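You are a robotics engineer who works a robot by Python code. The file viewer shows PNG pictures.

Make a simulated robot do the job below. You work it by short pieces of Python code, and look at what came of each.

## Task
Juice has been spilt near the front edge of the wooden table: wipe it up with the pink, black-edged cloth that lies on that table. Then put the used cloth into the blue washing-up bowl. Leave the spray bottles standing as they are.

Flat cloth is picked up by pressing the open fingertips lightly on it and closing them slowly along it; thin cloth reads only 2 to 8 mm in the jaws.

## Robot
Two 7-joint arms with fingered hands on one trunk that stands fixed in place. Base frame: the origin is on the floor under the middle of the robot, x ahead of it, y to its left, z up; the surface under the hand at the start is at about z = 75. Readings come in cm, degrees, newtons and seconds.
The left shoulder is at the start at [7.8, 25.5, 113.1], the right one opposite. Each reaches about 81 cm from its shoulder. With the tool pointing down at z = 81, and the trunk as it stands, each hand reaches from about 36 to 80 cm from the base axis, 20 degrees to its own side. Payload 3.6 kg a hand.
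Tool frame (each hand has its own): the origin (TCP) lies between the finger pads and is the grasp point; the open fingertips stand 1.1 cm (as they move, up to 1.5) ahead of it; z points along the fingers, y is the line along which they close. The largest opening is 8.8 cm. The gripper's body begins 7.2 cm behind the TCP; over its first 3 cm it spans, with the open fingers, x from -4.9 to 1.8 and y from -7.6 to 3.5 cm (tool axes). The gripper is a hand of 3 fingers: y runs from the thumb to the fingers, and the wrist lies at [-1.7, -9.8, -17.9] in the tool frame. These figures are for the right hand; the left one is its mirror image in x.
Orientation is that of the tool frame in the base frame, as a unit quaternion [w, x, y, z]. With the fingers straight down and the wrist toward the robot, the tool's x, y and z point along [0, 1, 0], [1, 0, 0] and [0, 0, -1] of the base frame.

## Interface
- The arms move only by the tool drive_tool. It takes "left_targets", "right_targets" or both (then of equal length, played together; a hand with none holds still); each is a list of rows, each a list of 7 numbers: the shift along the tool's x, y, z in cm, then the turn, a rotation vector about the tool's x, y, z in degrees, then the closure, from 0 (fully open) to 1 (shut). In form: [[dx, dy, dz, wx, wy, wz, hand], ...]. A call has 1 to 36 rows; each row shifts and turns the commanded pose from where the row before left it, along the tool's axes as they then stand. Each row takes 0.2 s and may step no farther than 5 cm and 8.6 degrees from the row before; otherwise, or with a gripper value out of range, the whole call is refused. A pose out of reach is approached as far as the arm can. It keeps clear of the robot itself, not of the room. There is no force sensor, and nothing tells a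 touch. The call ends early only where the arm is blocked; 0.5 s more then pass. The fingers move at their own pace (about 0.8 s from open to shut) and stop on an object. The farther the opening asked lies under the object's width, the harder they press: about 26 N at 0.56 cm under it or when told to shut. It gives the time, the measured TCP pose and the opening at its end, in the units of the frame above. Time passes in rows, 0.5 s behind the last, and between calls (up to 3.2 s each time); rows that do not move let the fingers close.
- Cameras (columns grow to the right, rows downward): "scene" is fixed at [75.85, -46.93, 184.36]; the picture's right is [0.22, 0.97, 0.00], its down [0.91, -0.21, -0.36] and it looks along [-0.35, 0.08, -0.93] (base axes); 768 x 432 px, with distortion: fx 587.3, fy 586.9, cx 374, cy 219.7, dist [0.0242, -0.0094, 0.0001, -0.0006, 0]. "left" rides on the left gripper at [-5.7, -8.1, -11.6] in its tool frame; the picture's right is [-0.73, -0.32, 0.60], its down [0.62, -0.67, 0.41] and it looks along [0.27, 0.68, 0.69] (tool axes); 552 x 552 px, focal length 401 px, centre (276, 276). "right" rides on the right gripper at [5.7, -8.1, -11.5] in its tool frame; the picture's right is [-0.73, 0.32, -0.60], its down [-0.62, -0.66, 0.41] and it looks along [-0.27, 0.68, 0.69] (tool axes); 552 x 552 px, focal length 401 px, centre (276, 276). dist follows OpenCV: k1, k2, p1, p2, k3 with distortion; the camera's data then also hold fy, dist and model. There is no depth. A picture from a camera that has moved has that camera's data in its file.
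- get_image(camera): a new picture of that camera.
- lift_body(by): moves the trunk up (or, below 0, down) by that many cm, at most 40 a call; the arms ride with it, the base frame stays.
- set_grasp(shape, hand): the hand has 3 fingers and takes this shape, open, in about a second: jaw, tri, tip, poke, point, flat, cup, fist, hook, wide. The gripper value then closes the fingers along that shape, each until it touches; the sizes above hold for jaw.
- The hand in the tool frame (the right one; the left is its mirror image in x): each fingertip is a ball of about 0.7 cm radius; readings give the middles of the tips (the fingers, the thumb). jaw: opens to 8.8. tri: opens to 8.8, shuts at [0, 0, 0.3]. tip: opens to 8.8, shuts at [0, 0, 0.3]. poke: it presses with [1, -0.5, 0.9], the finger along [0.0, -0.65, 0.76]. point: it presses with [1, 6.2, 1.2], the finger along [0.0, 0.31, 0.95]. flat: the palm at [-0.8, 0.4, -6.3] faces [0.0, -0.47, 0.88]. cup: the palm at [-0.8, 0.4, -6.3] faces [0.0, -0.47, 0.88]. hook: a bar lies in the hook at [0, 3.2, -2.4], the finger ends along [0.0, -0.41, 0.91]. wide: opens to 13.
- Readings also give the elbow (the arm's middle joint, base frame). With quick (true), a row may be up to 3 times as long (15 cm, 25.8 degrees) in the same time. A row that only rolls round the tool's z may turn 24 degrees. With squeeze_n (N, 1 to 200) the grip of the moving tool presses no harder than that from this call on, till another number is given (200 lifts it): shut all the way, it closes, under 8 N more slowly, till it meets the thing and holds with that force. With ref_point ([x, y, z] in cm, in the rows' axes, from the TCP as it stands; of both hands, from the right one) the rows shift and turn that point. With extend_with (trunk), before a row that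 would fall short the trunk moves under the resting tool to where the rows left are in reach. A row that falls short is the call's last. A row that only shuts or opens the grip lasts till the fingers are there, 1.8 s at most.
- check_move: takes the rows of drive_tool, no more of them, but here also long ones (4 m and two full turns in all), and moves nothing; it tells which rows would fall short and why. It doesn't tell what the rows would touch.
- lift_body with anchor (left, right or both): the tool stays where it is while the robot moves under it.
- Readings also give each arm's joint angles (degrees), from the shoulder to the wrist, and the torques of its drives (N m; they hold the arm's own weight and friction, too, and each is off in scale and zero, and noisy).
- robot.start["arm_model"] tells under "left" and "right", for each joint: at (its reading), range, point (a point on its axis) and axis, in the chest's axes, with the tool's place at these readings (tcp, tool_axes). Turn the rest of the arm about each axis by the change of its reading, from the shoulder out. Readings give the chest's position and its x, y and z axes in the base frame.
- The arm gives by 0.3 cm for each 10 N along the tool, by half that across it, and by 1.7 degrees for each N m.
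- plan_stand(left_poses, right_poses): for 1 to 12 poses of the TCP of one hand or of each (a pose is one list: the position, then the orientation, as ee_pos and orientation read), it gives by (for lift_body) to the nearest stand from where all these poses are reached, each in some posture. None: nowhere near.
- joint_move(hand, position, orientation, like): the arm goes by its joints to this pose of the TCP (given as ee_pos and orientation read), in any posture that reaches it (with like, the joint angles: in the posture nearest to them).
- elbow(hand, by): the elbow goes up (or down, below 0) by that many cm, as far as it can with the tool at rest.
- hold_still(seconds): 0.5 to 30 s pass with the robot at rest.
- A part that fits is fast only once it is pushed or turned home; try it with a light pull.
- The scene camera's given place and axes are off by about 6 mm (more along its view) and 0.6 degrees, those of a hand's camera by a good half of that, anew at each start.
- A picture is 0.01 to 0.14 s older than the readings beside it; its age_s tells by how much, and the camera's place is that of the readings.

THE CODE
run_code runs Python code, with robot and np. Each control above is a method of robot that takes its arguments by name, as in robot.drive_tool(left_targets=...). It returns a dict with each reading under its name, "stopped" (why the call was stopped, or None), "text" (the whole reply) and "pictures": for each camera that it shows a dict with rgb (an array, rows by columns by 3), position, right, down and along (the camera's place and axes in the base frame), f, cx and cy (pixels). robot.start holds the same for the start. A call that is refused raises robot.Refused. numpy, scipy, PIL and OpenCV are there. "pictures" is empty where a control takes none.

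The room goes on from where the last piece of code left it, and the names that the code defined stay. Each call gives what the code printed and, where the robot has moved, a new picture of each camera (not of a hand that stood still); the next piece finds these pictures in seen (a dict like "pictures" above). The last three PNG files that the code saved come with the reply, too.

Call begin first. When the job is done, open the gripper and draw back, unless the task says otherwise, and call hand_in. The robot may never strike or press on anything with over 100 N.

Request:
begin()

```text
The code runs in /workdir/runs/start0.
t: 0.0
left_ee_pos: [43.82, -8.02, 120.49]
left_orientation: [0.0, 0.706, 0.708, 0.0]
left_gripper_width: 8.78
left_shape: jaw
left_fingertips: [[-0.97, 5.11, 0.37], [1.06, 5.12, 0.23], [0.06, -5.05, 0.01]]
left_joint angles: [131.0, -2.0, -75.8, 85.3, -96.1, 103.9, -94.0]
left_joint torques: [8.35, 3.57, 5.9, -2.04, -0.57, -0.09, 0.09]
left_elbow: [33.24, 21.84, 130.56]
right_ee_pos: [34.98, -45.12, 114.63]
right_orientation: [0.0, 0.706, 0.708, -0.001]
right_gripper_width: 8.77
right_shape: jaw
right_fingertips: [[1.02, 5.14, 0.35], [-0.92, 5.09, 0.28], [-0.02, -5.04, 0.14]]
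right_joint angles: [7.8, 80.5, 54.1, 123.5, 92.4, -107.2, 26.8]
right_joint torques: [4.88, 16.37, 2.28, -2.8, -0.24, 0.51, 0.1]
right_elbow: [9.35, -56.45, 110.11]
trunk travel left (down, up): [-27.5, 48.2]
chest position: [6.21, -0.26, 113.25]
chest axes: [[0.9881, 0.0004, -0.1537], [-0.0002, 1.0, 0.0016], [0.1537, -0.0016, 0.9881]]
at 0 s; pictures: scene, right, left
```

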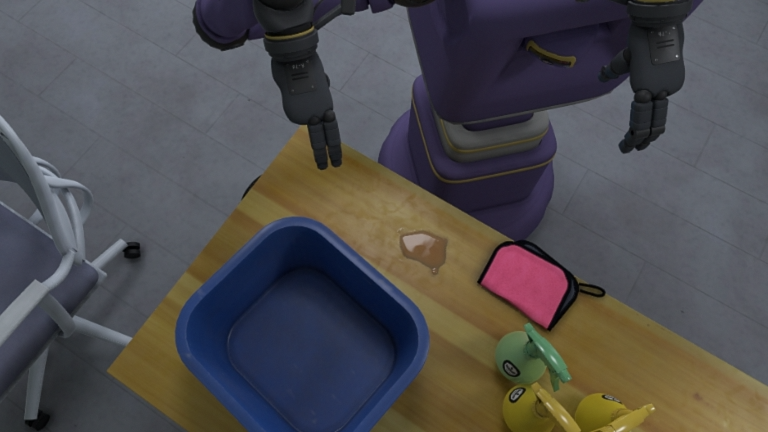

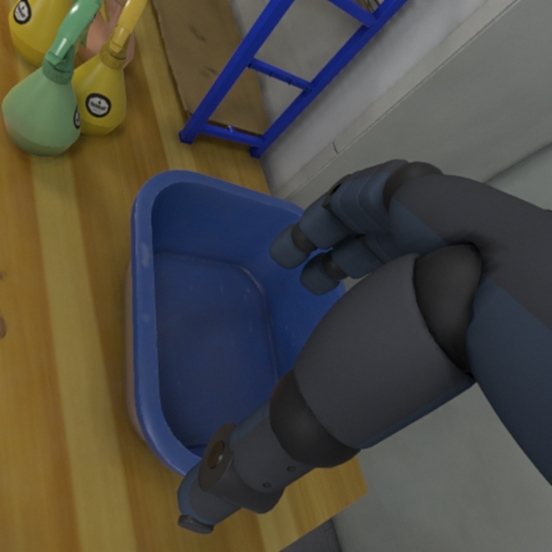

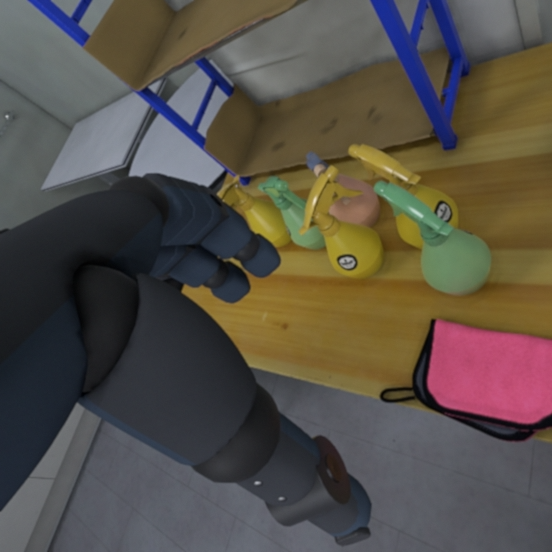

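```python
import numpy as np, cv2
from PIL import Image
from scipy.spatial.transform import Rotation as Rot
S=robot.start
print(S.keys())
P=S['pictures']
for k,v in P.items():
    print(k,{a:(b if a!='rgb' else b.shape) for a,b in v.items()})
print(S['arm_model'])
def ray(p,u,v):
    if 'dist' in p and p['dist'] is not None:
        K=np.array([[p['f'],0,p['cx']],[0,p.get('fy',p['f']),p['cy']],[0,0,1]])
        x,y=cv2.undistortPoints(np.array([[[u,v]]],float),K,np.array(p['dist']))[0,0]
    else:
        x=(u-p['cx'])/p['f'];y=(v-p['cy'])/p['f']
    d=x*np.array(p['right'])+y*np.array(p['down'])+np.array(p['along'])
    return np.array(p['position']),d/np.linalg.norm(d)
def onz(p,u,v,z=75):
    o,d=ray(p,u,v);return o+d*(z-o[2])/d[2]
def proj(p,X):
    d=np.array(X,float)-np.array(p['position']);x=d@np.array(p['right']);y=d@np.array(p['down']);z=d@np.array(p['along'])
    if 'dist' in p and p['dist'] is not None:
        K=np.array([[p['f'],0,p['cx']],[0,p.get('fy',p['f']),p['cy']],[0,0,1]])
        return cv2.projectPoints(np.array([[x,y,z]]),np.zeros(3),np.zeros(3),K,np.array(p['dist']))[0][0,0]
    return np.array([p['cx']+p['f']*x/z,p['cy']+p['f']*y/z])
def crop(p,box,s,name):
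    im=Image.fromarray(p['rgb']).crop(box);im.resize((im.width*s,im.height*s),Image.BICUBIC).save(name)
crop(P['scene'],(370,190,630,390),4,'a.png')
for n,(u,v) in dict(spill=(424,248),c1=(479,282),c2=(549,329),c3=(578,283),c4=(522,241),c5=(498,245),corner=(303,126),edge=(768,385),corner2=(108,372)).items():
    print(n,onz(P['scene'],u,v).round(1))
```

```text
dict_keys(['stopped', 'text', 't', 'left_ee_pos', 'left_orientation', 'left_gripper_width', 'left_shape', 'left_fingertips', 'left_joint angles', 'left_joint torques', 'left_elbow', 'right_ee_pos', 'right_orientation', 'right_gripper_width', 'right_shape', 'right_fingertips', 'right_joint angles', 'right_joint torques', 'right_elbow', 'trunk travel left (down, up)', 'chest position', 'chest axes', 'pictures', 'arm_model'])
scene {'position': array([ 75.85, -46.93, 184.36]), 'right': array([0.222, 0.975, 0.   ]), 'down': array([ 0.909 , -0.207 , -0.3618]), 'along': array([-0.3528,  0.0803, -0.9323]), 'f': 587.3, 'cx': 374.0, 'cy': 219.7, 'fy': 586.9, 'dist': array([ 0.0242, -0.0094,  0.0001, -0.0006,  0.    ]), 'model': 'radial', 'age_s': 0.036, 'rgb': (432, 768, 3)}
right {'position': array([ 26.94, -39.52, 126.22]), 'right': array([ 0.3206, -0.7329,  0.6   ]), 'down': array([-0.6635, -0.6258, -0.41  ]), 'along': array([ 0.676 , -0.2667, -0.687 ]), 'f': 400.8, 'cx': 276.0, 'cy': 276.0, 'age_s': 0.033, 'rgb': (552, 552, 3)}
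left {'position': array([ 35.77, -13.85, 131.88]), 'right': array([-0.3179, -0.7351, -0.5988]), 'down': array([-0.6664,  0.6226, -0.4105]), 'along': array([ 0.6745,  0.2686, -0.6876]), 'f': 400.8, 'cx': 276.0, 'cy': 276.0, 'age_s': 0.023, 'rgb': (552, 552, 3)}
{'left': {'at': [130.97, -1.97, -75.77, 85.34, -96.15, 103.91, -93.97], 'range': [[-66.0, 170.0], [-23.0, 147.0], [-147.0, 147.0], [2.0, 144.0], [-164.0, 164.0], [-115.0, 115.0], [-172.0, 172.0]], 'point': [[1.66, 18.84, 0.02], [1.67, 25.64, 0.01], [8.71, 25.33, 6.16], [24.6, 21.77, 21.0], [25.68, 12.98, 24.88], [23.22, -5.97, 29.14], [27.18, -5.98, 25.32]], 'axis': [[-0.0002, -1.0, 0.0016], [-0.6579, 0.0014, 0.7531], [-0.7527, 0.0336, -0.6575], [0.6312, -0.2471, -0.7352], [0.1254, 0.9679, -0.2176], [0.6934, 0.0714, 0.717], [-0.7189, 0.0011, 0.6951]], 'slides': [False, False, False, False, False, False, False], 'tcp': [35.68, -7.68, 13.0], 'tool_axes': [[-0.0006, 1.0, -0.0023], [0.9878, 0.001, 0.1558], [0.1558, -0.0022, -0.9878]]}, 'right': {'at': [7.8, 80.5, 54.07, 123.49, 92.38, -107.2, 26.83], 'range': [[-66.0, 170.0], [-23.0, 147.0], [-147.0, 147.0], [2.0, 144.0], [-164.0, 164.0], [-115.0, 115.0], [-172.0, 172.0]], 'point': [[1.65, -18.48, 0.08], [1.65, -25.28, 0.09], [1.86, -34.51, -1.43], [3.73, -56.45, -2.42], [8.04, -55.06, 6.12], [15.48, -46.56, 22.12], [19.43, -46.57, 18.29]], 'axis': [[-0.0002, -1.0, 0.0016], [-0.9904, 0.0, -0.1385], [0.0226, -0.9865, -0.1619], [-0.8821, -0.0959, 0.4611], [0.3799, 0.434, 0.8169], [0.3149, -0.891, 0.327], [0.7185, -0.0013, -0.6955]], 'slides': [False, False, False, False, False, False, False], 'tcp': [27.92, -44.92, 5.96], 'tool_axes': [[-0.0011, 1.0, -0.003], [0.9879, 0.0015, 0.1553], [0.1553, -0.0028, -0.9879]]}}
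spill [ 42.4 -29.3  75. ]
c1 [ 51.4 -20.7  75. ]
c2 [ 62.9 -10.6  75. ]
c3 [55.8 -2.4 75. ]
c4 [ 45.3 -10.1  75. ]
c5 [ 45.1 -15.   75. ]
corner [ 10.3 -47.5  75. ]
edge [81.  24.1 75. ]
corner2 [ 52.6 -90.8  75. ]
at 0 s; pictures: a.png
```

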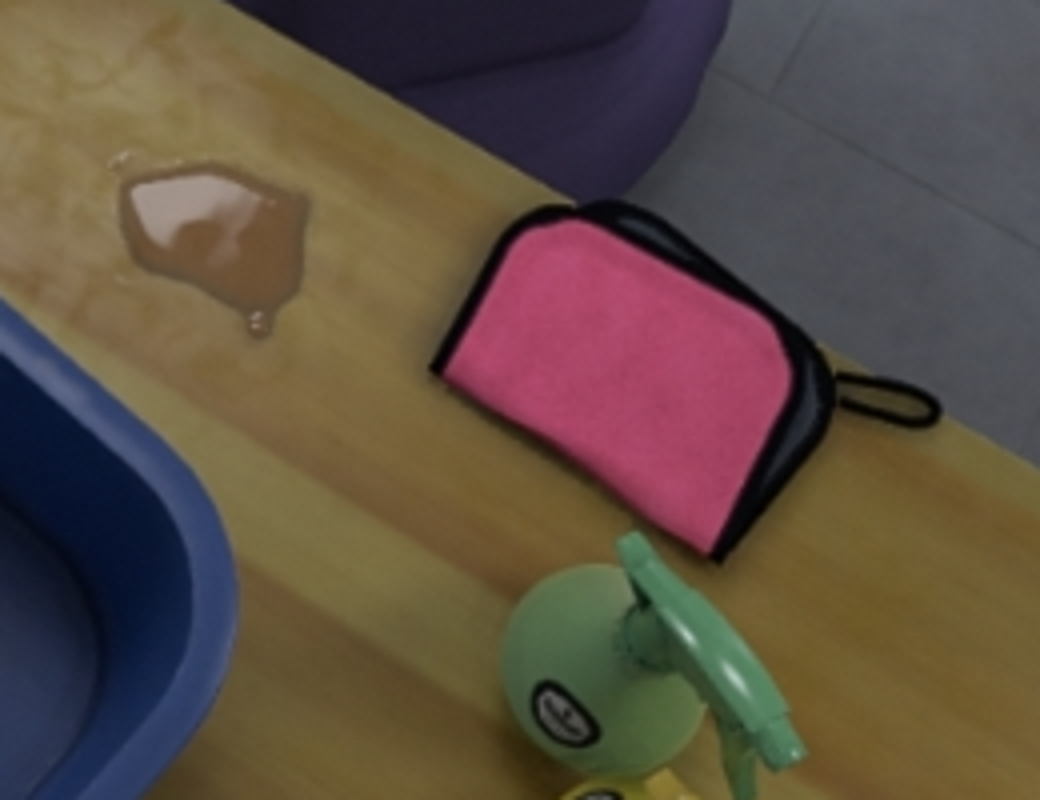

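```python
def tri(*obs):
    A=np.zeros((3,3));b=np.zeros(3);L=[]
    for p,u,v in obs:
        o,d=ray(p,u,v);M=np.eye(3)-np.outer(d,d);A+=M;b+=M@o;L.append((o,M))
    X=np.linalg.solve(A,b);return X.round(2),[round(float(np.linalg.norm(M@(X-o))),2) for o,M in L]
def ortho(p,x0,x1,y0,y1,z=75,s=16,name=None,grid=5):
    # picture: up=+x, left=+y
    xs=np.arange(x1,x0,-1/s);ys=np.arange(y1,y0,-1/s)
    X,Y=np.meshgrid(xs,ys,indexing='ij')
    d=np.stack([X,Y,np.full_like(X,z)],-1)-p['position']
    x=d@p['right'];y=d@p['down'];zz=np.maximum(d@p['along'],1e-3);x/=zz;y/=zz
    if p.get('dist') is not None:
        k1,k2,p1,p2,k3=p['dist'];r2=x*x+y*y;g=1+k1*r2+k2*r2**2
        x,y=x*g+2*p1*x*y+p2*(r2+2*x*x),y*g+p1*(r2+2*y*y)+2*p2*x*y
    im=cv2.remap(p['rgb'],(p['cx']+p['f']*x).astype('f4'),(p['cy']+p.get('fy',p['f'])*y).astype('f4'),cv2.INTER_CUBIC)
    if grid:
        for gx in range(int(np.ceil(x0/grid))*grid,int(x1)+1,grid):
            r=int((x1-gx)*s);cv2.putText(im,str(gx),(2,r),0,.45,(255,255,255),1)
            for gy in range(int(np.ceil(y0/grid))*grid,int(y1)+1,grid):
                cv2.drawMarker(im,(int((y1-gy)*s),r),(255,255,255),cv2.MARKER_CROSS,7,1)
        for gy in range(int(np.ceil(y0/grid))*grid,int(y1)+1,grid):
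            cv2.putText(im,str(gy),(int((y1-gy)*s),12),0,.45,(255,255,255),1)
    if name: Image.fromarray(im).save(name)
    return im
print(tri((P['scene'],549,329.5),(P['left'],433,320)))
print(tri((P['scene'],605,293),(P['left'],381,396)))
print(tri((P['scene'],512,368),(P['right'],78,120)))
print('green nozzle',tri((P['scene'],528,325),(P['left'],449,236)),tri((P['scene'],566,378),(P['left'],378,187)))
print('table corner',tri((P['scene'],108,372),(P['right'],367,492)))
ortho(P['scene'],15,85,-70,10,s=12,name='a.png')
ortho(P['left'],30,85,-30,20,s=14,name='b.png')
ortho(P['right'],15,85,-70,10,s=12,name='c.png')
```

```text
(array([ 63.19, -11.05,  76.24]), [0.02, 0.02])
(array([58.77,  1.68, 75.24]), [0.16, 0.16])
(array([ 68.68, -21.26,  81.9 ]), [0.03, 0.03])
green nozzle (array([ 63.41, -18.88,  90.49]), [0.05, 0.05]) (array([ 72.75, -16.84,  94.42]), [0.18, 0.18])
table corner (array([ 52.73, -90.6 ,  75.23]), [0.16, 0.16])
at 0 s; pictures: a.png, b.png, c.png
```

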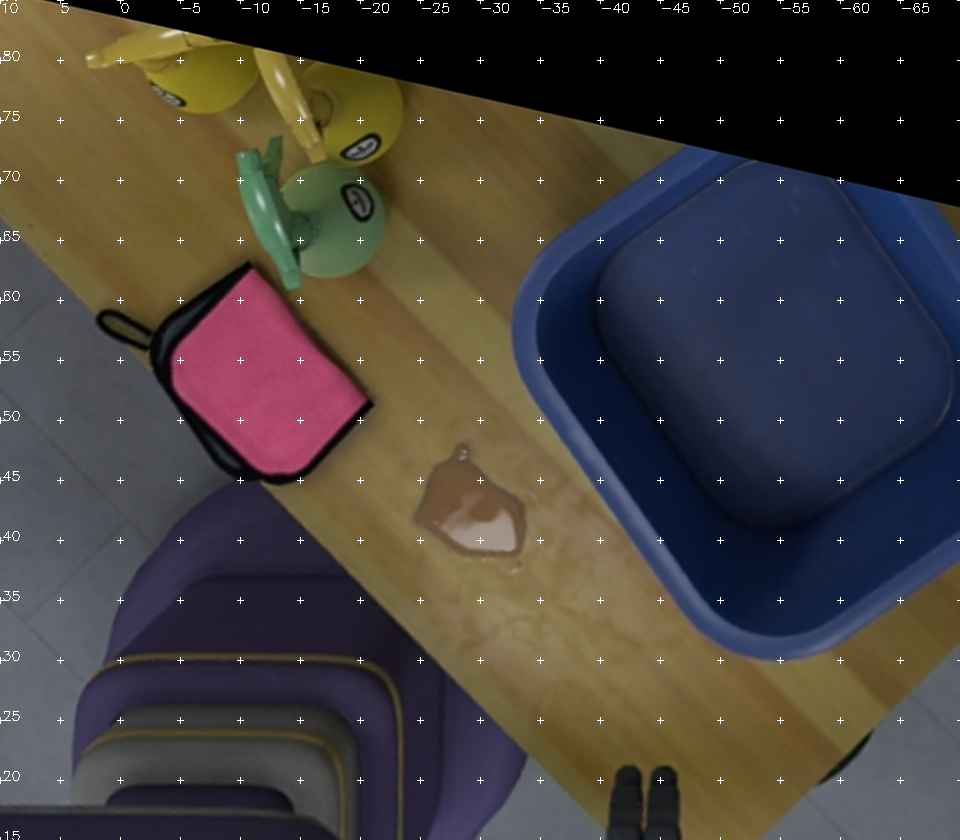

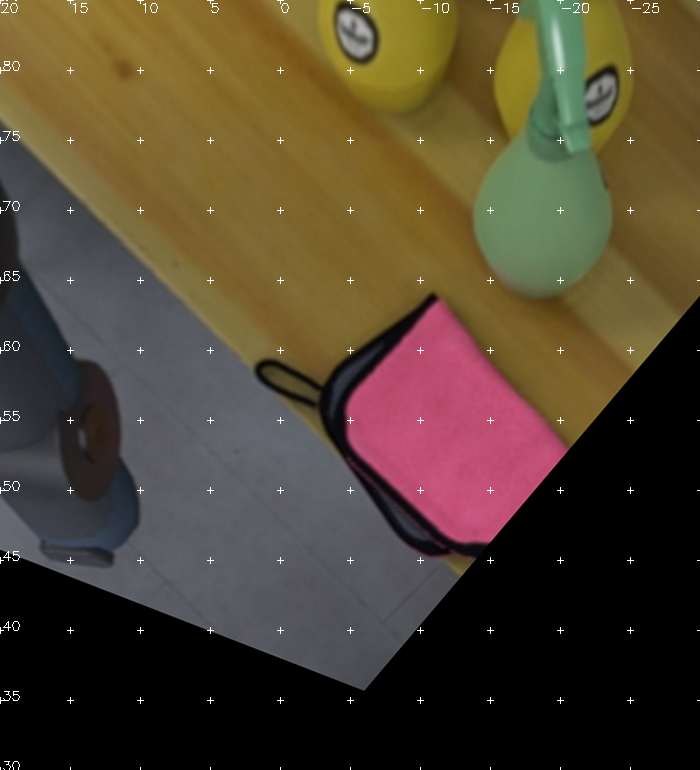

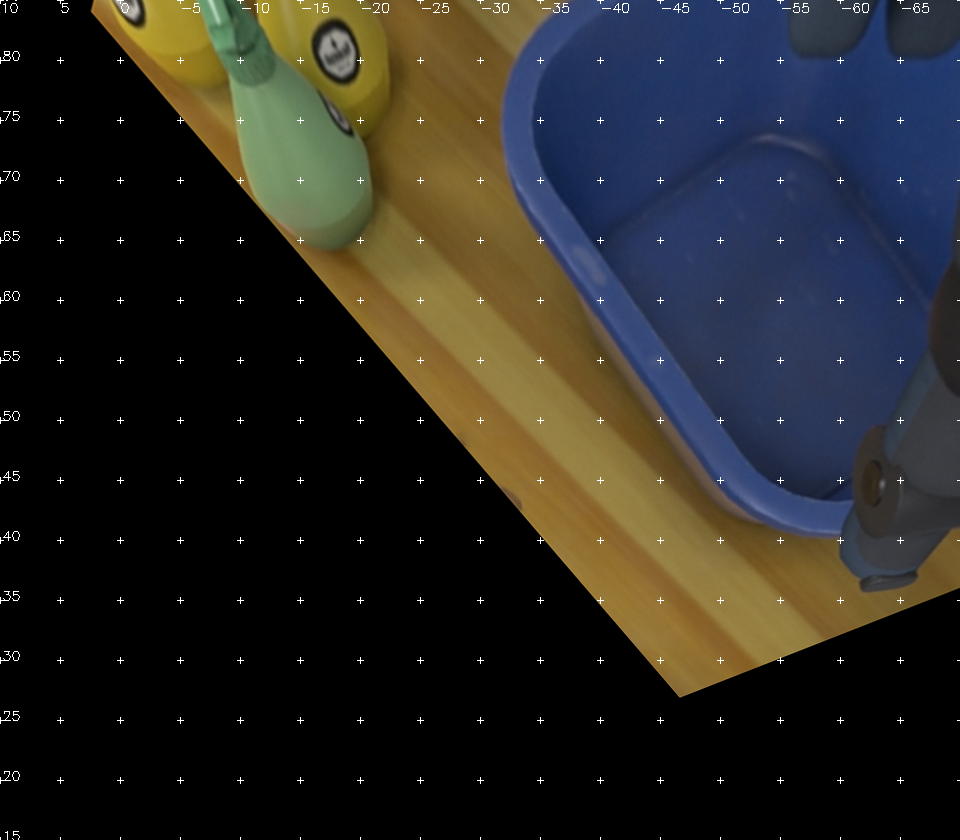

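```python
E=np.array([0.703,0.711,0]);N=np.array([0.711,-0.703,0]);Z=np.array([0,0,1.])
last=dict(S)
def q2R(q): return Rot.from_quat([q[1],q[2],q[3],q[0]])
def R2q(R):
    q=R.as_quat();return [q[3],q[0],q[1],q[2]]
R0=Rot.from_matrix(np.array([[0,1,0],[1,0,0],[0,0,-1.]]).T)
def Rdown(yaw): return Rot.from_euler('z',yaw,degrees=True)*R0
cmd={h:[np.array(S[h+'_ee_pos'],float),q2R(S[h+'_orientation']),0.0] for h in('left','right')}
def sync(h):
    cmd[h][0]=np.array(last[h+'_ee_pos'],float);cmd[h][1]=q2R(last[h+'_orientation'])
def rows_for(h,wps,step=4,ang=7,start=None):
    p,R,g=start or cmd[h];rows=[]
    for w in wps:
        p1=np.array(w[0],float) if w[0] is not None else p;R1=w[1] if len(w)>1 and w[1] is not None else R;g1=w[2] if len(w)>2 and w[2] is not None else g
        rv=(R.inv()*R1).as_rotvec()
        n=max(1,int(np.ceil(np.linalg.norm(p1-p)/step-1e-6)),int(np.ceil(np.degrees(np.linalg.norm(rv))/ang-1e-6)),w[3] if len(w)>3 else 1)
        Rc=R
        for i in range(n):
            rows.append([*Rc.inv().apply((p1-p)/n),*np.degrees(rv/n),float(np.clip(g+(g1-g)*(i+1)/n,0,1))]);Rc=Rc*Rot.from_rotvec(rv/n)
        p,R,g=p1,R1,g1
    return [[float(a) for a in r] for r in rows],[p,R,g]
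def show(r,h):
    print('t',r['t'],'stop',r['stopped'],'pos',r[h+'_ee_pos'],'q',r[h+'_orientation'],'w',r[h+'_gripper_width'],'\n  j',r[h+'_joint angles'],'tq',r[h+'_joint torques'],'elb',r[h+'_elbow'],'\n  tips',r[h+'_fingertips'],'chest',r['chest position'])
def go(h,wps,step=4,ang=7,verbose=True,**kw):
    global last
    rows,end=rows_for(h,wps,step,ang)
    for i in range(0,len(rows),36):
        r=robot.drive_tool(**{h+'_targets':rows[i:i+36]},**kw);last=r
        if r['stopped']:
            print('STOPPED',r['text']);sync(h);cmd[h][2]=end[2];return r
    cmd[h]=end
    if verbose: show(r,h);print('  err',(np.array(r[h+'_ee_pos'])-end[0]).round(2))
    return r
def chk(h,wps,step=400,ang=170):
    rows,end=rows_for(h,wps,step,ang);print(robot.check_move(**{h+'_targets':rows})['text'])
RG=Rdown(45)
pts=[[54,-12,95],[54,-12,76],[42,-29,76],[36,-36,76],[45,-32,76],[45,-32,105],[58,-54,105],[58,-54,90]]
chk('right',[([38,-35,105],RG)]+[(p,RG) for p in pts])
print(robot.plan_stand(right_poses=[p+R2q(RG) for p in pts])['text'])
chk('left',[([45,20,115],Rdown(0))])
```

```text
every row is in reach
right fingertips at the last pose, as now bent (base frame): [[60.8, -49.8, 89.8], [62.2, -51.2, 89.8], [54.3, -57.7, 90.0]]
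by: None
every row is in reach
left fingertips at the last pose, as now bent (base frame): [[50.0, 19.1, 114.8], [50.0, 21.1, 114.8], [39.8, 20.1, 115.0]]
at 0 s; pictures: scene
```

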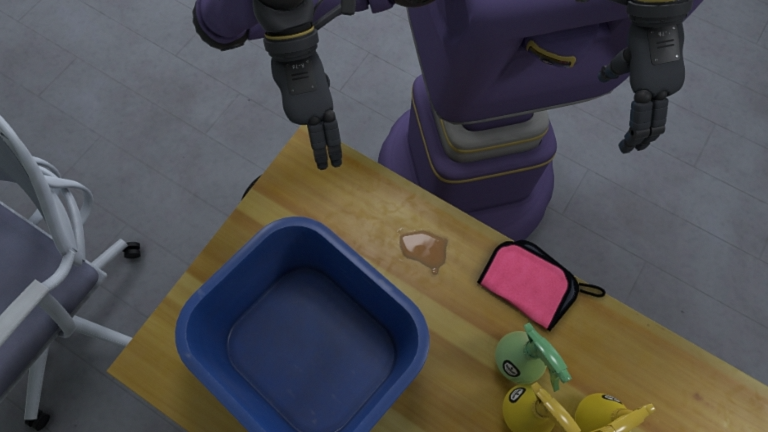

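```python
chk('left',[([42,18,112],Rdown(-45)),([42,18,98],Rdown(-90))])
r=go('left',[([42,18,112],Rdown(-45)),([42,18,98],Rdown(-90))])
r=go('right',[([38,-33,104],RG)])
```

```text
left hand would fall short: row 2 (row 2: joint 7 at its end (1 is at the shoulder); short by 9.1 cm and 29.0 degrees; another posture of the arm reaches the last pose; with extend_with the robot looks for a place from which the rows are in reach)
left fingertips at the last pose, as now bent (base frame): [[40.8, 13.0, 97.8], [42.8, 13.0, 97.8], [41.9, 23.2, 98.0]]
t 3.4 stop None pos [41.84, 18.25, 107.0] q [0.0, 0.969, 0.245, -0.001] w 8.78 
  j [78.6, 51.9, -39.8, 125.3, -85.5, 88.0, -172.3] tq [7.8, 2.56, 6.02, -0.73, -0.06, -0.37, 0.23] elb [28.32, 49.04, 108.08] 
  tips [[-0.97, 5.11, 0.37], [1.06, 5.12, 0.23], [0.06, -5.05, 0.01]] chest [6.13, -0.08, 113.42]
  err [-0.16  0.25  9.  ]
t 5.8 stop None pos [37.91, -33.06, 104.0] q [0.0, 0.384, 0.923, 0.0] w 8.77 
  j [3.0, 83.6, 29.3, 131.6, 103.1, -74.7, -3.0] tq [6.66, 14.08, 3.36, -2.3, -0.07, 0.49, 0.14] elb [9.94, -56.43, 110.96] 
  tips [[1.02, 5.14, 0.35], [-0.92, 5.09, 0.28], [-0.02, -5.04, 0.14]] chest [6.15, -0.07, 113.42]
  err [-0.09 -0.06  0.  ]
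at 6 s; pictures: scene, right, left
```

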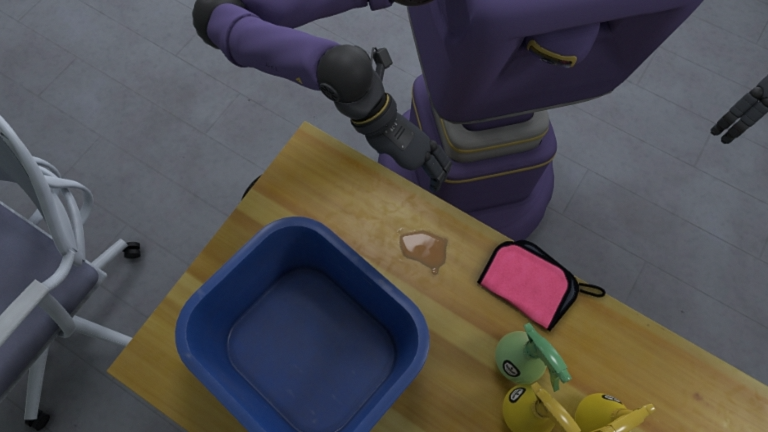

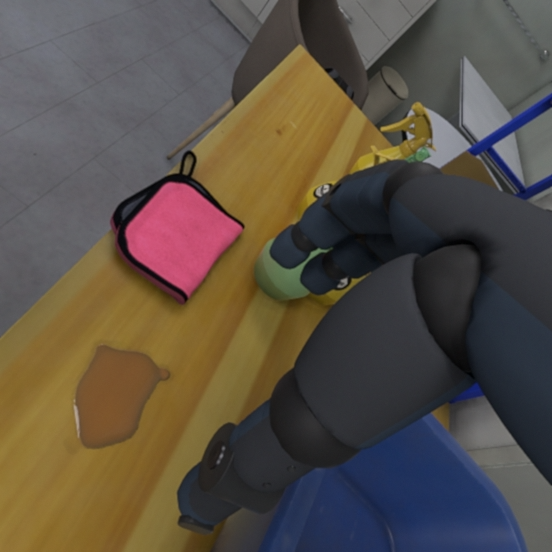

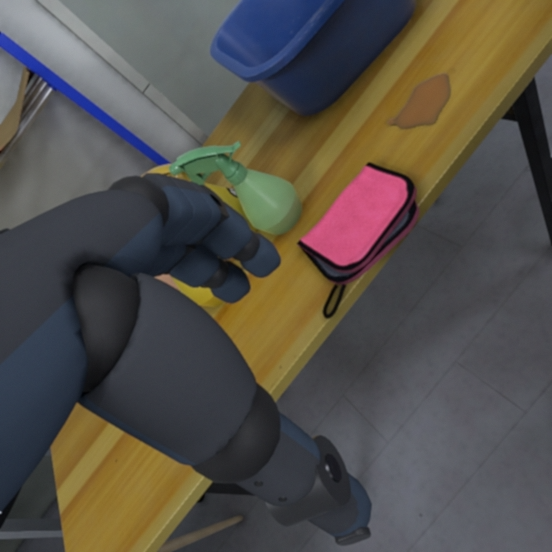

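```python
sync('left')
print(last['text'])
A=dict(seen)
crop(A['left'],(280,140,440,330),6,'a.png')
crop(A['right'],(90,140,260,320),6,'b.png')
crop(A['right'],(50,320,200,470),6,'c.png')
```

```text
t: 5.8
left_ee_pos: [41.86, 18.26, 107.0]
left_orientation: [0.0, 0.969, 0.245, -0.001]
left_gripper_width: 8.78
left_shape: jaw
left_fingertips: [[-0.97, 5.11, 0.37], [1.06, 5.12, 0.23], [0.06, -5.05, 0.01]]
left_joint angles: [78.6, 51.9, -39.8, 125.3, -85.5, 88.0, -172.3]
left_joint torques: [7.46, 2.13, 6.05, -0.61, -0.01, -0.36, 0.13]
left_elbow: [28.32, 49.04, 108.08]
right_ee_pos: [37.91, -33.06, 104.0]
right_orientation: [0.0, 0.384, 0.923, 0.0]
right_gripper_width: 8.77
right_shape: jaw
right_fingertips: [[1.02, 5.14, 0.35], [-0.92, 5.09, 0.28], [-0.02, -5.04, 0.14]]
right_joint angles: [3.0, 83.6, 29.3, 131.6, 103.1, -74.7, -3.0]
right_joint torques: [6.66, 14.08, 3.36, -2.3, -0.07, 0.49, 0.14]
right_elbow: [9.94, -56.43, 110.96]
right joints allow a turn about the tool's z of: [40.0, -180.0]
trunk travel left (down, up): [-27.5, 48.2]
chest position: [6.15, -0.07, 113.42]
chest axes: [[0.9882, 0.0001, -0.1529], [0.0, 1.0, 0.0004], [0.1529, -0.0004, 0.9882]]
at 6 s; pictures: a.png, b.png, c.png
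```

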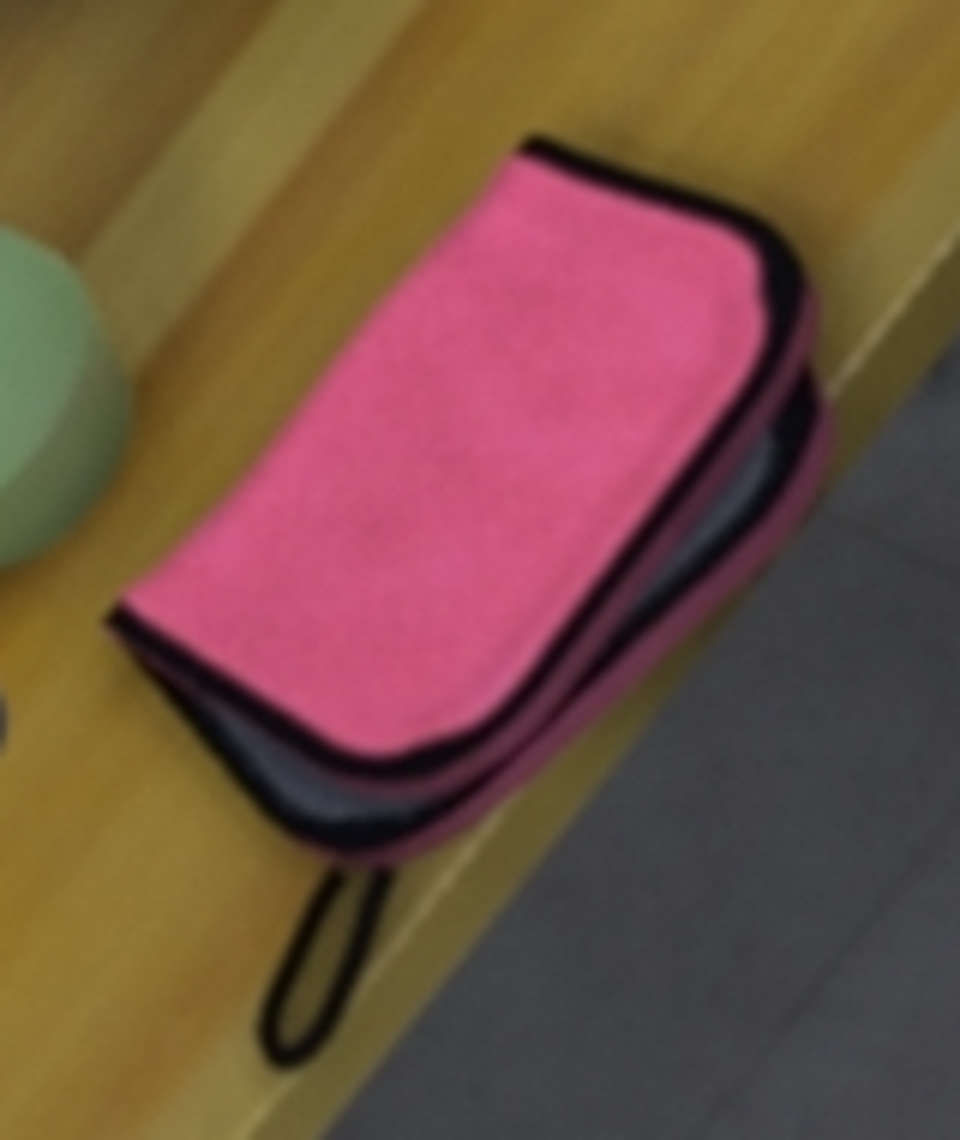

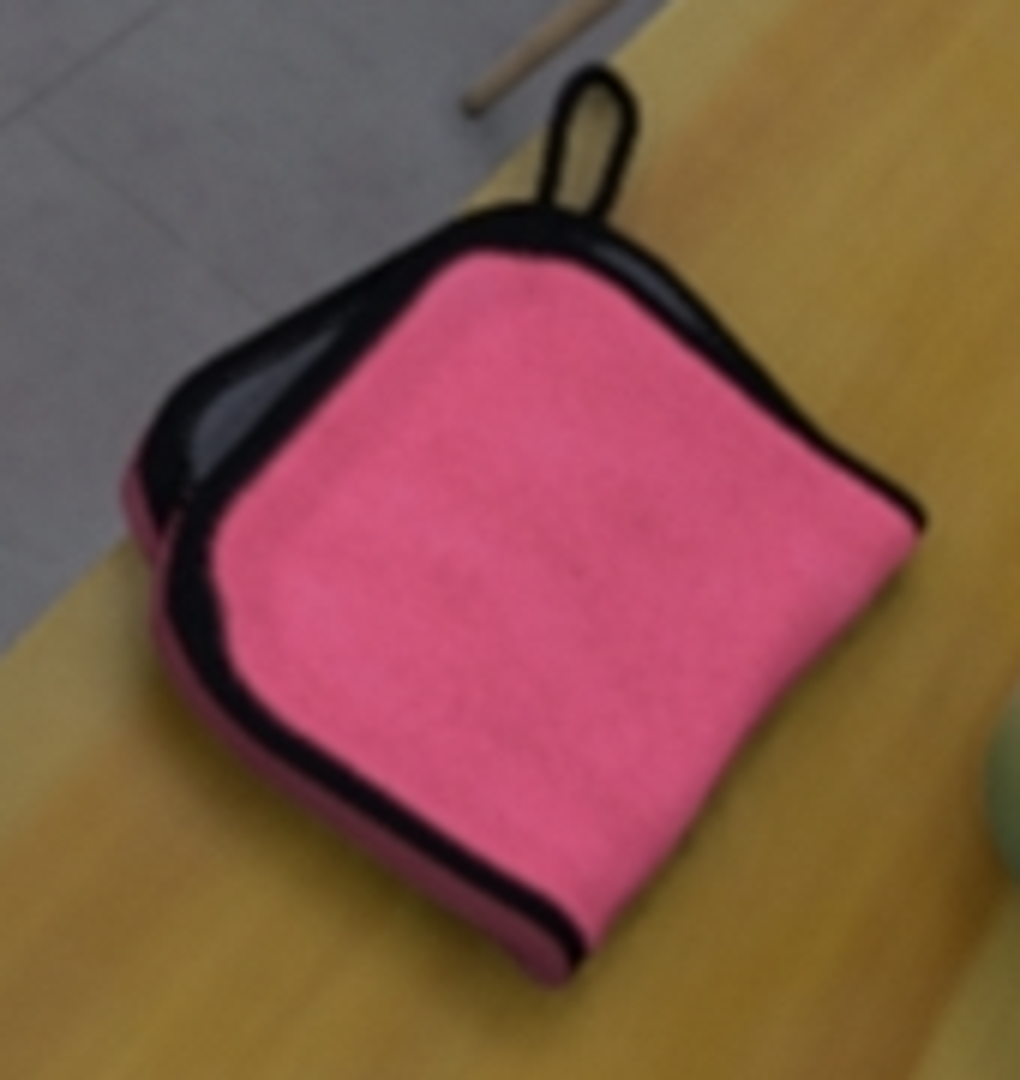

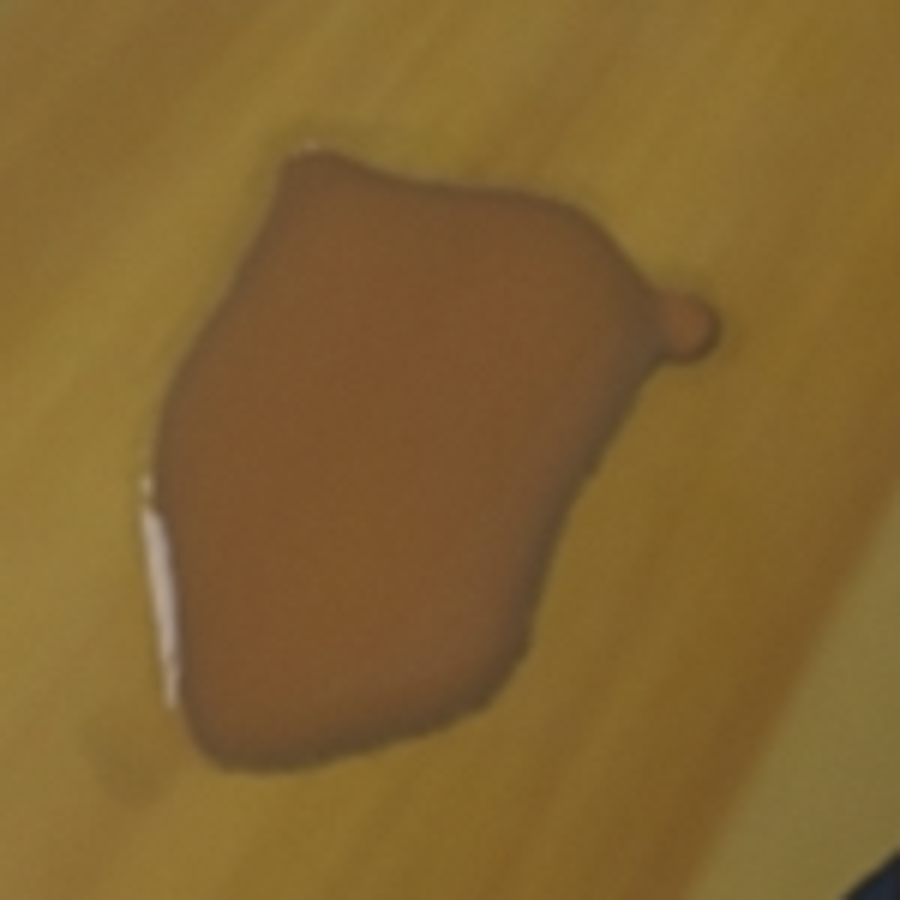

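```python
L=lambda u,v:(A['left'],280+u/6,140+v/6)
Rr=lambda u,v:(A['right'],90+u/6,140+v/6)
Rs=lambda u,v:(A['right'],50+u/6,320+v/6)
Sc=lambda u,v:(P['scene'],370+u/4,190+v/4)
print('drop',tri(Rs(688,327),Sc(259,324),(A['left'],393,123)))
print('drop RL',tri(Rs(688,327),(A['left'],393,123)))
print('spill corner',tri(Rs(305,155),Sc(303,196)))
print('fold corner near',tri(L(525,143),Rr(580,955),Sc(437,370)))
print('fold corner far',tri(L(112,615),Rr(922,522),Sc(716,557)))
print('top corner near',tri(L(765,262),Rr(228,650),Sc(522,235)))
print('top corner near2',tri(L(768,335),Rr(212,545),Sc(580,220)))
print('top corner far',tri(L(365,755),Rr(570,262),Sc(793,375)))
print('top corner far2',tri(L(490,715),Rr(470,252),Sc(768,322)))
print('loop',tri(L(287,1062),Rr(598,68),Sc(937,412)))
def en(X): X=np.array(X);return np.array([X@E,X@N,X[2]]).round(1)
def W(e,n,z): return E*e+N*n+Z*z
def orthoEN(p,e0,e1,n0,n1,z=75,s=16,name=None,grid=5):
    # up=+N, left=+E
    q=dict(p);M=np.array([N,E,Z])
    for k in('position','right','down','along'): q[k]=M@np.array(p[k])
    return ortho(q,n0,n1,e0,e1,z,s,name,grid)
ims=[orthoEN(A[k],-5,45,36,66,s=18) for k in('scene','right','left')]
for i,n in zip(ims,'abc'): Image.fromarray(i).save(n+'.png')
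```

```text
drop (array([ 47.37, -28.43,  74.92]), [0.03, 0.05, 0.07])
drop RL (array([ 47.34, -28.44,  74.95]), [0.05, 0.05])
spill corner (array([ 41.54, -24.48,  74.89]), [0.12, 0.12])
fold corner near (array([ 51.47, -20.87,  76.17]), [0.28, 0.26, 0.33])
fold corner far (array([ 63.02, -10.84,  76.41]), [0.07, 0.31, 0.3])
top corner near (array([ 45.88, -14.6 ,  76.14]), [0.16, 0.52, 0.53])
top corner near2 (array([ 45.89, -12.17,  76.51]), [0.22, 0.2, 0.31])
top corner far (array([55.58, -4.55, 76.42]), [0.16, 0.38, 0.28])
top corner far2 (array([52.82, -4.79, 76.43]), [0.17, 0.32, 0.33])
loop (array([58.45,  1.99, 75.31]), [0.15, 0.44, 0.43])
at 6 s; pictures: a.png, b.png, c.png
```

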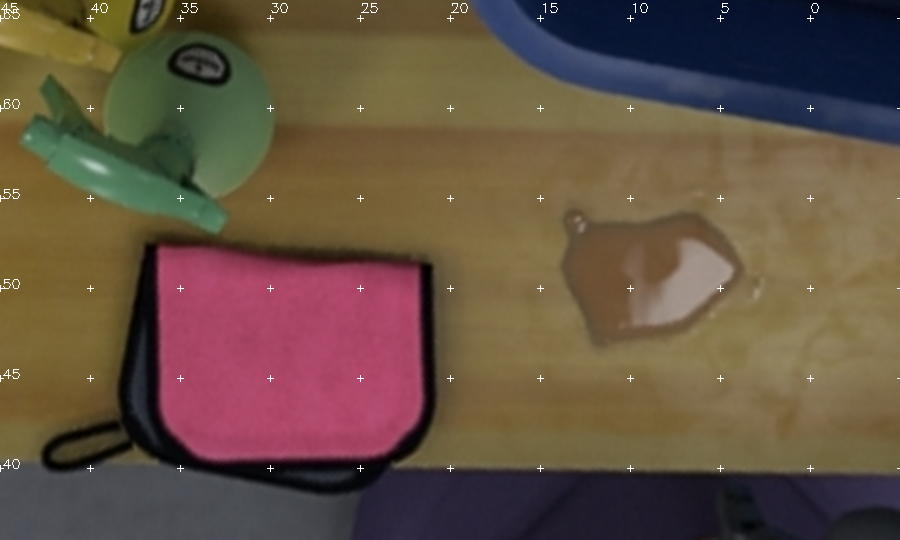

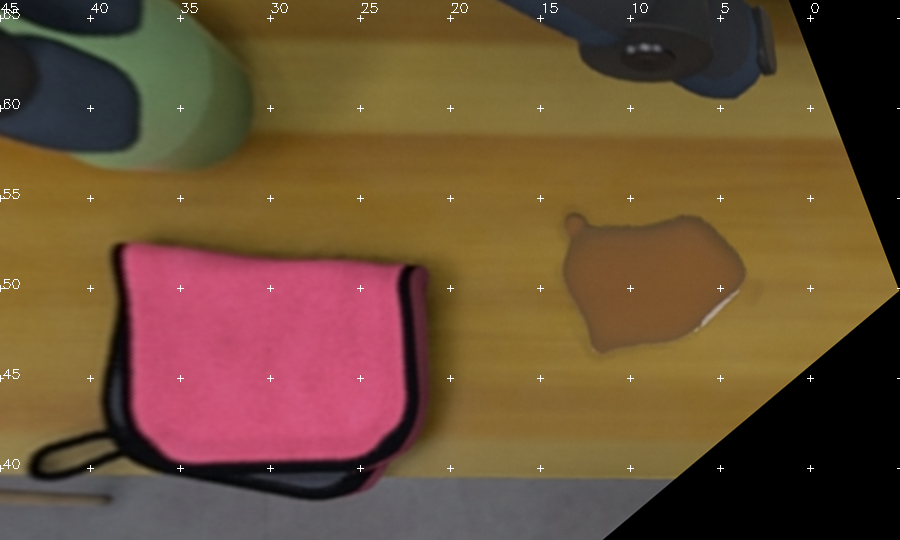

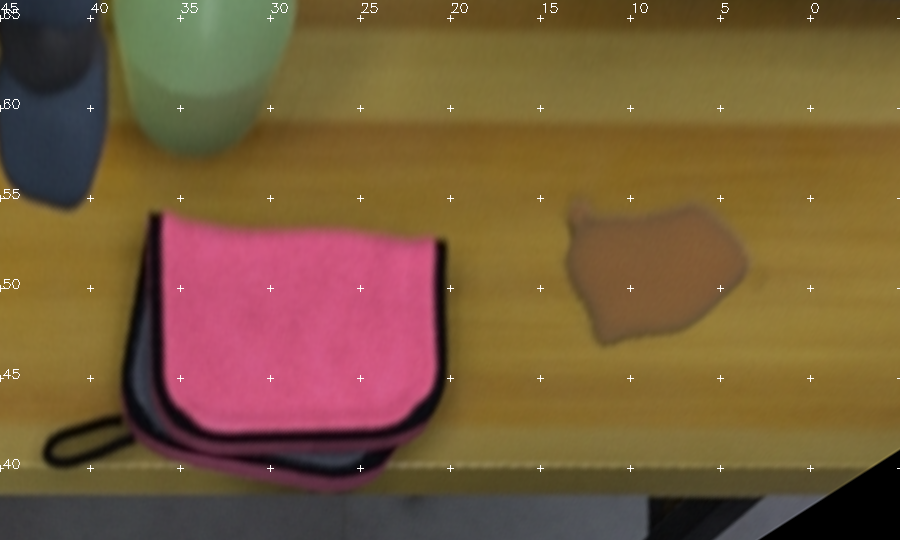

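```python
_go=go
def go(h,wps,**kw):
    r=_go(h,wps,**kw)
    if np.linalg.norm(np.array(r[h+'_ee_pos'])-cmd[h][0])>2: print('SHORT',r['text'][:400]);sync(h)
    return r
r=go('right',[(W(29,46.8,92),RG)],step=3)
r=go('right',[(W(29,46.8,79),RG)],step=2)
r=robot.hold_still(seconds=0.5);show(r,'right')
```

```text
t 8.9 stop None pos [53.7, -12.53, 91.96] q [0.001, 0.384, 0.923, -0.001] w 8.78 
  j [-53.5, 146.5, 46.3, 107.4, 83.7, -24.3, 33.4] tq [16.5, 1.97, 3.41, -3.27, -0.09, 0.53, 0.05] elb [32.8, -40.76, 124.46] 
  tips [[1.02, 5.14, 0.35], [-0.92, 5.09, 0.28], [-0.02, -5.04, 0.14]] chest [6.21, 0.06, 113.57]
  err [ 0.04 -0.25 -0.04]
t 10.2 stop None pos [53.66, -12.51, 83.9] q [0.0, 0.384, 0.923, 0.0] w 8.78 
  j [-67.1, 146.7, 48.3, 103.7, 63.3, -22.4, 45.4] tq [16.59, 1.11, 3.63, -2.5, -0.21, 0.41, 0.13] elb [34.57, -40.59, 118.28] 
  tips [[1.02, 5.14, 0.35], [-0.92, 5.09, 0.28], [-0.02, -5.04, 0.14]] chest [6.08, 0.05, 113.62]
  err [-0.   -0.23  4.9 ]
SHORT t: 10.2
left_ee_pos: [41.76, 18.26, 106.91]
left_orientation: [0.001, 0.969, 0.245, 0.0]
left_gripper_width: 8.78
left_shape: jaw
left_fingertips: [[-0.97, 5.11, 0.37], [1.06, 5.12, 0.23], [0.06, -5.05, 0.01]]
left_joint angles: [77.9, 51.9, -39.7, 125.4, -85.9, 87.9, -172.4]
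left_joint torques: [7.75, 2.44, 6.08, -0.48, -0.11, -0.4, 0.11]
left_elbow: [27.92, 49.07, 108.25]
right_ee_pos: [53.66, -
t 10.7 stop None pos [53.66, -12.52, 83.93] q [0.001, 0.384, 0.923, -0.001] w 8.78 
  j [-67.1, 146.7, 48.3, 103.7, 63.3, -22.5, 45.4] tq [17.16, 1.41, 3.44, -2.54, -0.13, 0.46, 0.08] elb [34.57, -40.59, 118.28] 
  tips [[1.02, 5.14, 0.35], [-0.92, 5.09, 0.28], [-0.02, -5.04, 0.14]] chest [6.07, 0.06, 113.62]
at 11 s; pictures: scene, right
```

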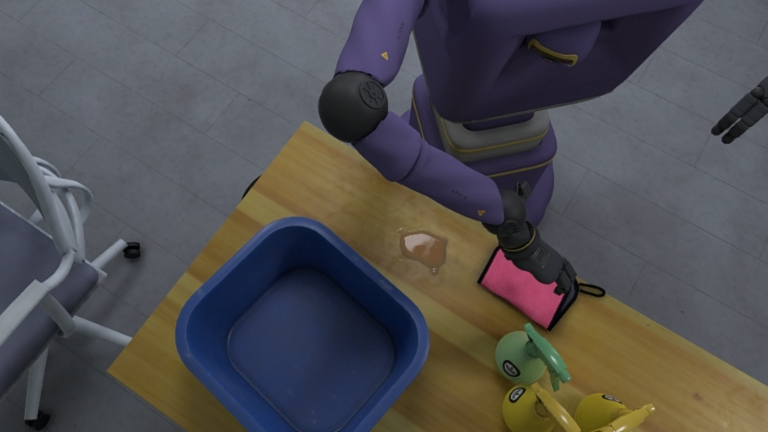

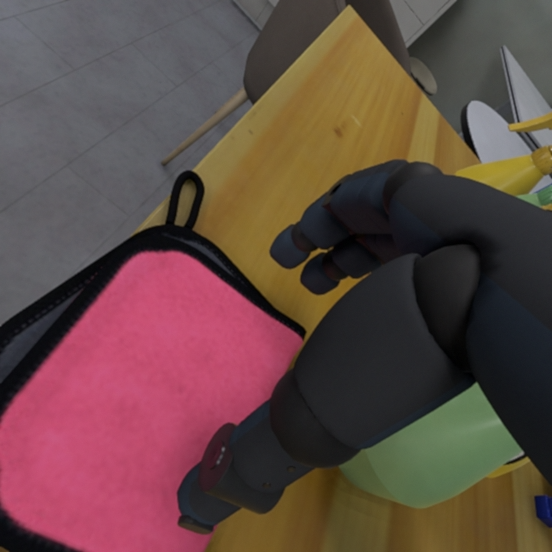

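```python
from scipy.optimize import least_squares
AM=S['arm_model']
def fk(h,q,rd=None):
    rd=rd or last;m=AM[h];R=np.eye(3);t=np.zeros(3);pts=[]
    for i in range(7):
        a=np.array(m['axis'][i]);a/=np.linalg.norm(a);p=np.array(m['point'][i])
        pts.append(R@p+t)
        Ri=Rot.from_rotvec(a*np.radians(q[i]-m['at'][i])).as_matrix()
        t=t+R@(p-Ri@p);R=R@Ri
    C=np.array(rd['chest axes']).T;c=np.array(rd['chest position'])
    return C@(R@np.array(m['tcp'])+t)+c,Rot.from_matrix(C@R@np.array(m['tool_axes']).T),[C@p+c for p in pts]
p,R,pts=fk('right',last['right_joint angles']);print(p,R2q(R),pts[3])
def ik(h,p,R,q0,fix=None):
    rg=np.array(AM[h]['range'])
    def f(q):
        pp,RR,_=fk(h,q);e=[*(pp-p),*(np.degrees((RR*R.inv()).as_rotvec())*0.3)]
        if fix: e.append(q[fix[0]]-fix[1])
        return np.r_[e,1e-3*(q-q0)]
    s=least_squares(f,np.clip(q0,rg[:,0]+1,rg[:,1]-1),bounds=(rg[:,0],rg[:,1]));return s.x,np.linalg.norm(s.fun[:6])
for tgt in (W(29,46.8,90),W(29,46.8,76.5),W(8,50,76.5),W(-3,50,76.5)):
    print('target',tgt.round(1))
    for j1 in range(-60,100,20):
        best=None
        for q0 in ([j1,80,30,110,90,-50,0],[j1,40,0,90,120,-50,-30]):
            q,e=ik('right',tgt,RG,np.array(q0,float),(0,j1))
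            if best is None or e<best[1]:best=(q,e)
        q,e=best
        if e<0.3: print(q.round(0),round(e,2),fk('right',q)[2][3].round(0))
```

```text
[ 53.29657587 -12.40864247  84.06957482] [np.float64(0.0015692838669593182), np.float64(0.3827945490246518), np.float64(0.9238321051677034), np.float64(-0.0003347335772540611)] [ 34.62549015 -40.53399575 118.38072114]
target [ 53.7 -12.3  90. ]
[-60. 145.  51. 106.  79. -26.  34.] 0.0 [ 33. -41. 122.]
[  40.   -7.   -3.  106.   19. -107.  -29.] 0.01 [ 26. -21.  89.]
[ 60.  34. -49. 106.  57. -76.   9.] 0.0 [ 30. -41.  98.]
[ 80.  42. -76. 106.  66. -59.  19.] 0.0 [ 32. -44. 106.]
target [ 53.7 -12.3  76.5]
[ 40.  26. -40.  95.  43. -66.  -6.] 0.0 [ 25. -37.  90.]
[ 60.  37. -71.  95.  53. -50.  12.] 0.0 [ 29. -42.  98.]
[  80.   39. -100.   95.   57.  -36.   26.] 0.0 [ 32. -43. 105.]
target [ 41.2 -29.5  76.5]
[-60. 120.  20. 118.   5. -10.  78.] 0.01 [ 24. -52. 117.]
[ 20.  69. -38. 118.  64. -42.  -7.] 0.0 [ 13. -54. 101.]
[ 40.  74. -63. 118.  63. -34.  -0.] 0.0 [ 15. -55. 105.]
[ 60.  76. -85. 118.  62. -29.   5.] 0.0 [ 16. -55. 107.]
[  80.   75. -108.  118.   59.  -24.   10.] 0.0 [ 17. -55. 109.]
target [ 33.4 -37.3  76.5]
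[-60.  82.  30. 122.  82. -24. -26.] 0.0 [  6. -56. 110.]
[-40.  72.  17. 122.  80. -36. -30.] 0.0 [  3. -55. 105.]
[-20.  39.  22. 122.  69. -71. -42.] 0.0 [ -1. -46.  92.]
[ -0.  96. -38. 122.  83. -11. -20.] 0.0 [ 10. -56. 115.]
[ 20.  94. -57. 122.  83. -14. -22.] 0.0 [  9. -57. 114.]
[ 40.  94. -76. 122.  83. -16. -23.] 0.0 [  9. -57. 113.]
[ 60.  94. -95. 122.  83. -17. -23.] 0.0 [  8. -57. 113.]
[  80.   94. -114.  122.   83.  -18.  -24.] 0.0 [  8. -57. 112.]
at 11 s; pictures: none, as the robot has not moved
```

```python
r=go('right',[(W(29,46.8,93),RG),([40,-30,104],RG)],step=3)
q0=np.array(last['right_joint angles'])
for j1 in (40,60,80):
    q1,e=ik('right',np.array([42,-28,102.]),RG,np.array([j1,50,-50,120,70,-70,0.]),(0,j1));print(q1.round(0),e)
    for s in np.linspace(0,1,6):
        p,R,pts=fk('right',q0+(q1-q0)*s);print('   ',p.round(0),pts[3].round(0))
```

```text
t 13.9 stop None pos [39.79, -30.12, 103.95] q [0.001, 0.382, 0.924, 0.001] w 8.78 
  j [-14.6, 95.4, 41.1, 131.1, 105.1, -62.6, 0.4] tq [7.47, 11.72, 3.32, -2.92, -0.11, 0.53, 0.04] elb [11.71, -56.05, 116.22] 
  tips [[1.02, 5.14, 0.35], [-0.92, 5.09, 0.28], [-0.02, -5.04, 0.14]] chest [6.33, 0.04, 112.95]
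  err [-0.21 -0.12 -0.05]
[ 40.  53.  -0. 131.  82. -98.   3.] 0.935334439546205
    [ 40. -30. 104.] [ 12. -56. 116.]
    [ 39. -33. 103.] [ 10. -56. 112.]
    [ 39. -34. 102.] [ 10. -56. 108.]
    [ 40. -33. 101.] [ 12. -55. 103.]
    [ 41. -31. 101.] [ 16. -53. 100.]
    [ 42. -28. 102.] [ 20. -50.  98.]
[ 60.  74. -31. 129.  92. -76.   6.] 0.0001325449809715269
    [ 40. -30. 104.] [ 12. -56. 116.]
    [ 40. -32. 104.] [ 11. -56. 114.]
    [ 40. -32. 103.] [ 11. -56. 112.]
    [ 40. -32. 102.] [ 12. -56. 110.]
    [ 41. -30. 102.] [ 14. -56. 109.]
    [ 42. -28. 102.] [ 17. -55. 108.]
[ 80.  79. -54. 129.  95. -69.   5.] 0.00017631001088247152
    [ 40. -30. 104.] [ 12. -56. 116.]
    [ 40. -31. 104.] [ 11. -56. 115.]
    [ 40. -32. 103.] [ 11. -56. 113.]
    [ 41. -31. 102.] [ 12. -56. 112.]
    [ 41. -29. 102.] [ 14. -56. 111.]
    [ 42. -28. 102.] [ 16. -55. 112.]
at 14 s; pictures: scene, right
```

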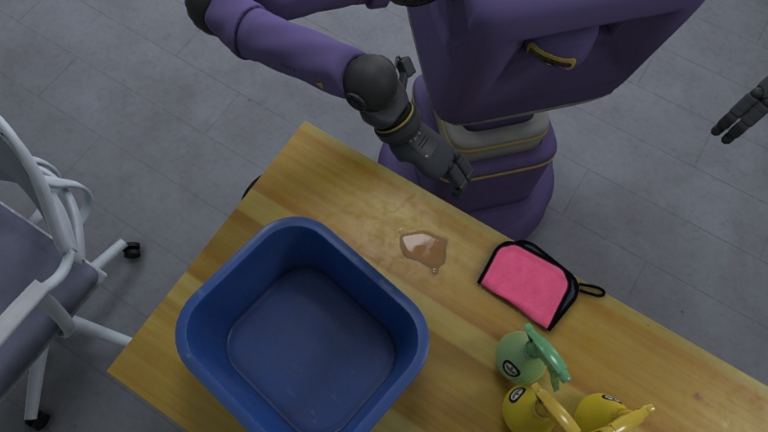

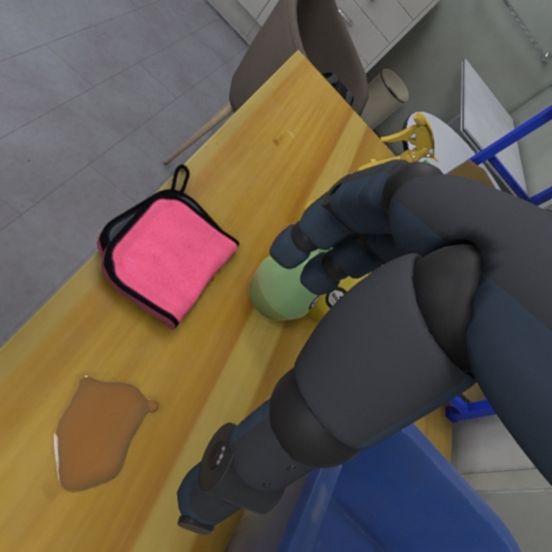

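```python
r=robot.joint_move(hand='right',position=[42,-28,102],orientation=[float(a) for a in R2q(RG)],like=[70,77,-43,129,93,-72,5]);last=r;show(r,'right')
cmd['right'][0]=np.array([42,-28,102.]);cmd['right'][1]=RG
chk('right',[(W(29,46.8,92),RG),(W(29,46.8,76),RG),(W(8,50,76),RG),(W(-3,50,76),RG)],step=4)
```

```text
t 18.0 stop None pos [41.96, -28.07, 102.03] q [-0.002, 0.384, 0.923, 0.002] w 8.78 
  j [69.8, 77.3, -42.0, 129.7, 94.1, -71.8, 6.2] tq [8.31, 6.13, 3.39, -2.52, -0.12, 0.54, 0.04] elb [16.61, -55.59, 110.15] 
  tips [[1.02, 5.14, 0.35], [-0.92, 5.09, 0.28], [-0.02, -5.04, 0.14]] chest [6.32, 0.02, 112.95]
every row is in reach
right fingertips at the last pose, as now bent (base frame): [[36.3, -33.0, 75.7], [37.7, -34.4, 75.7], [29.8, -40.9, 75.9]]
at 18 s; pictures: scene, right
```

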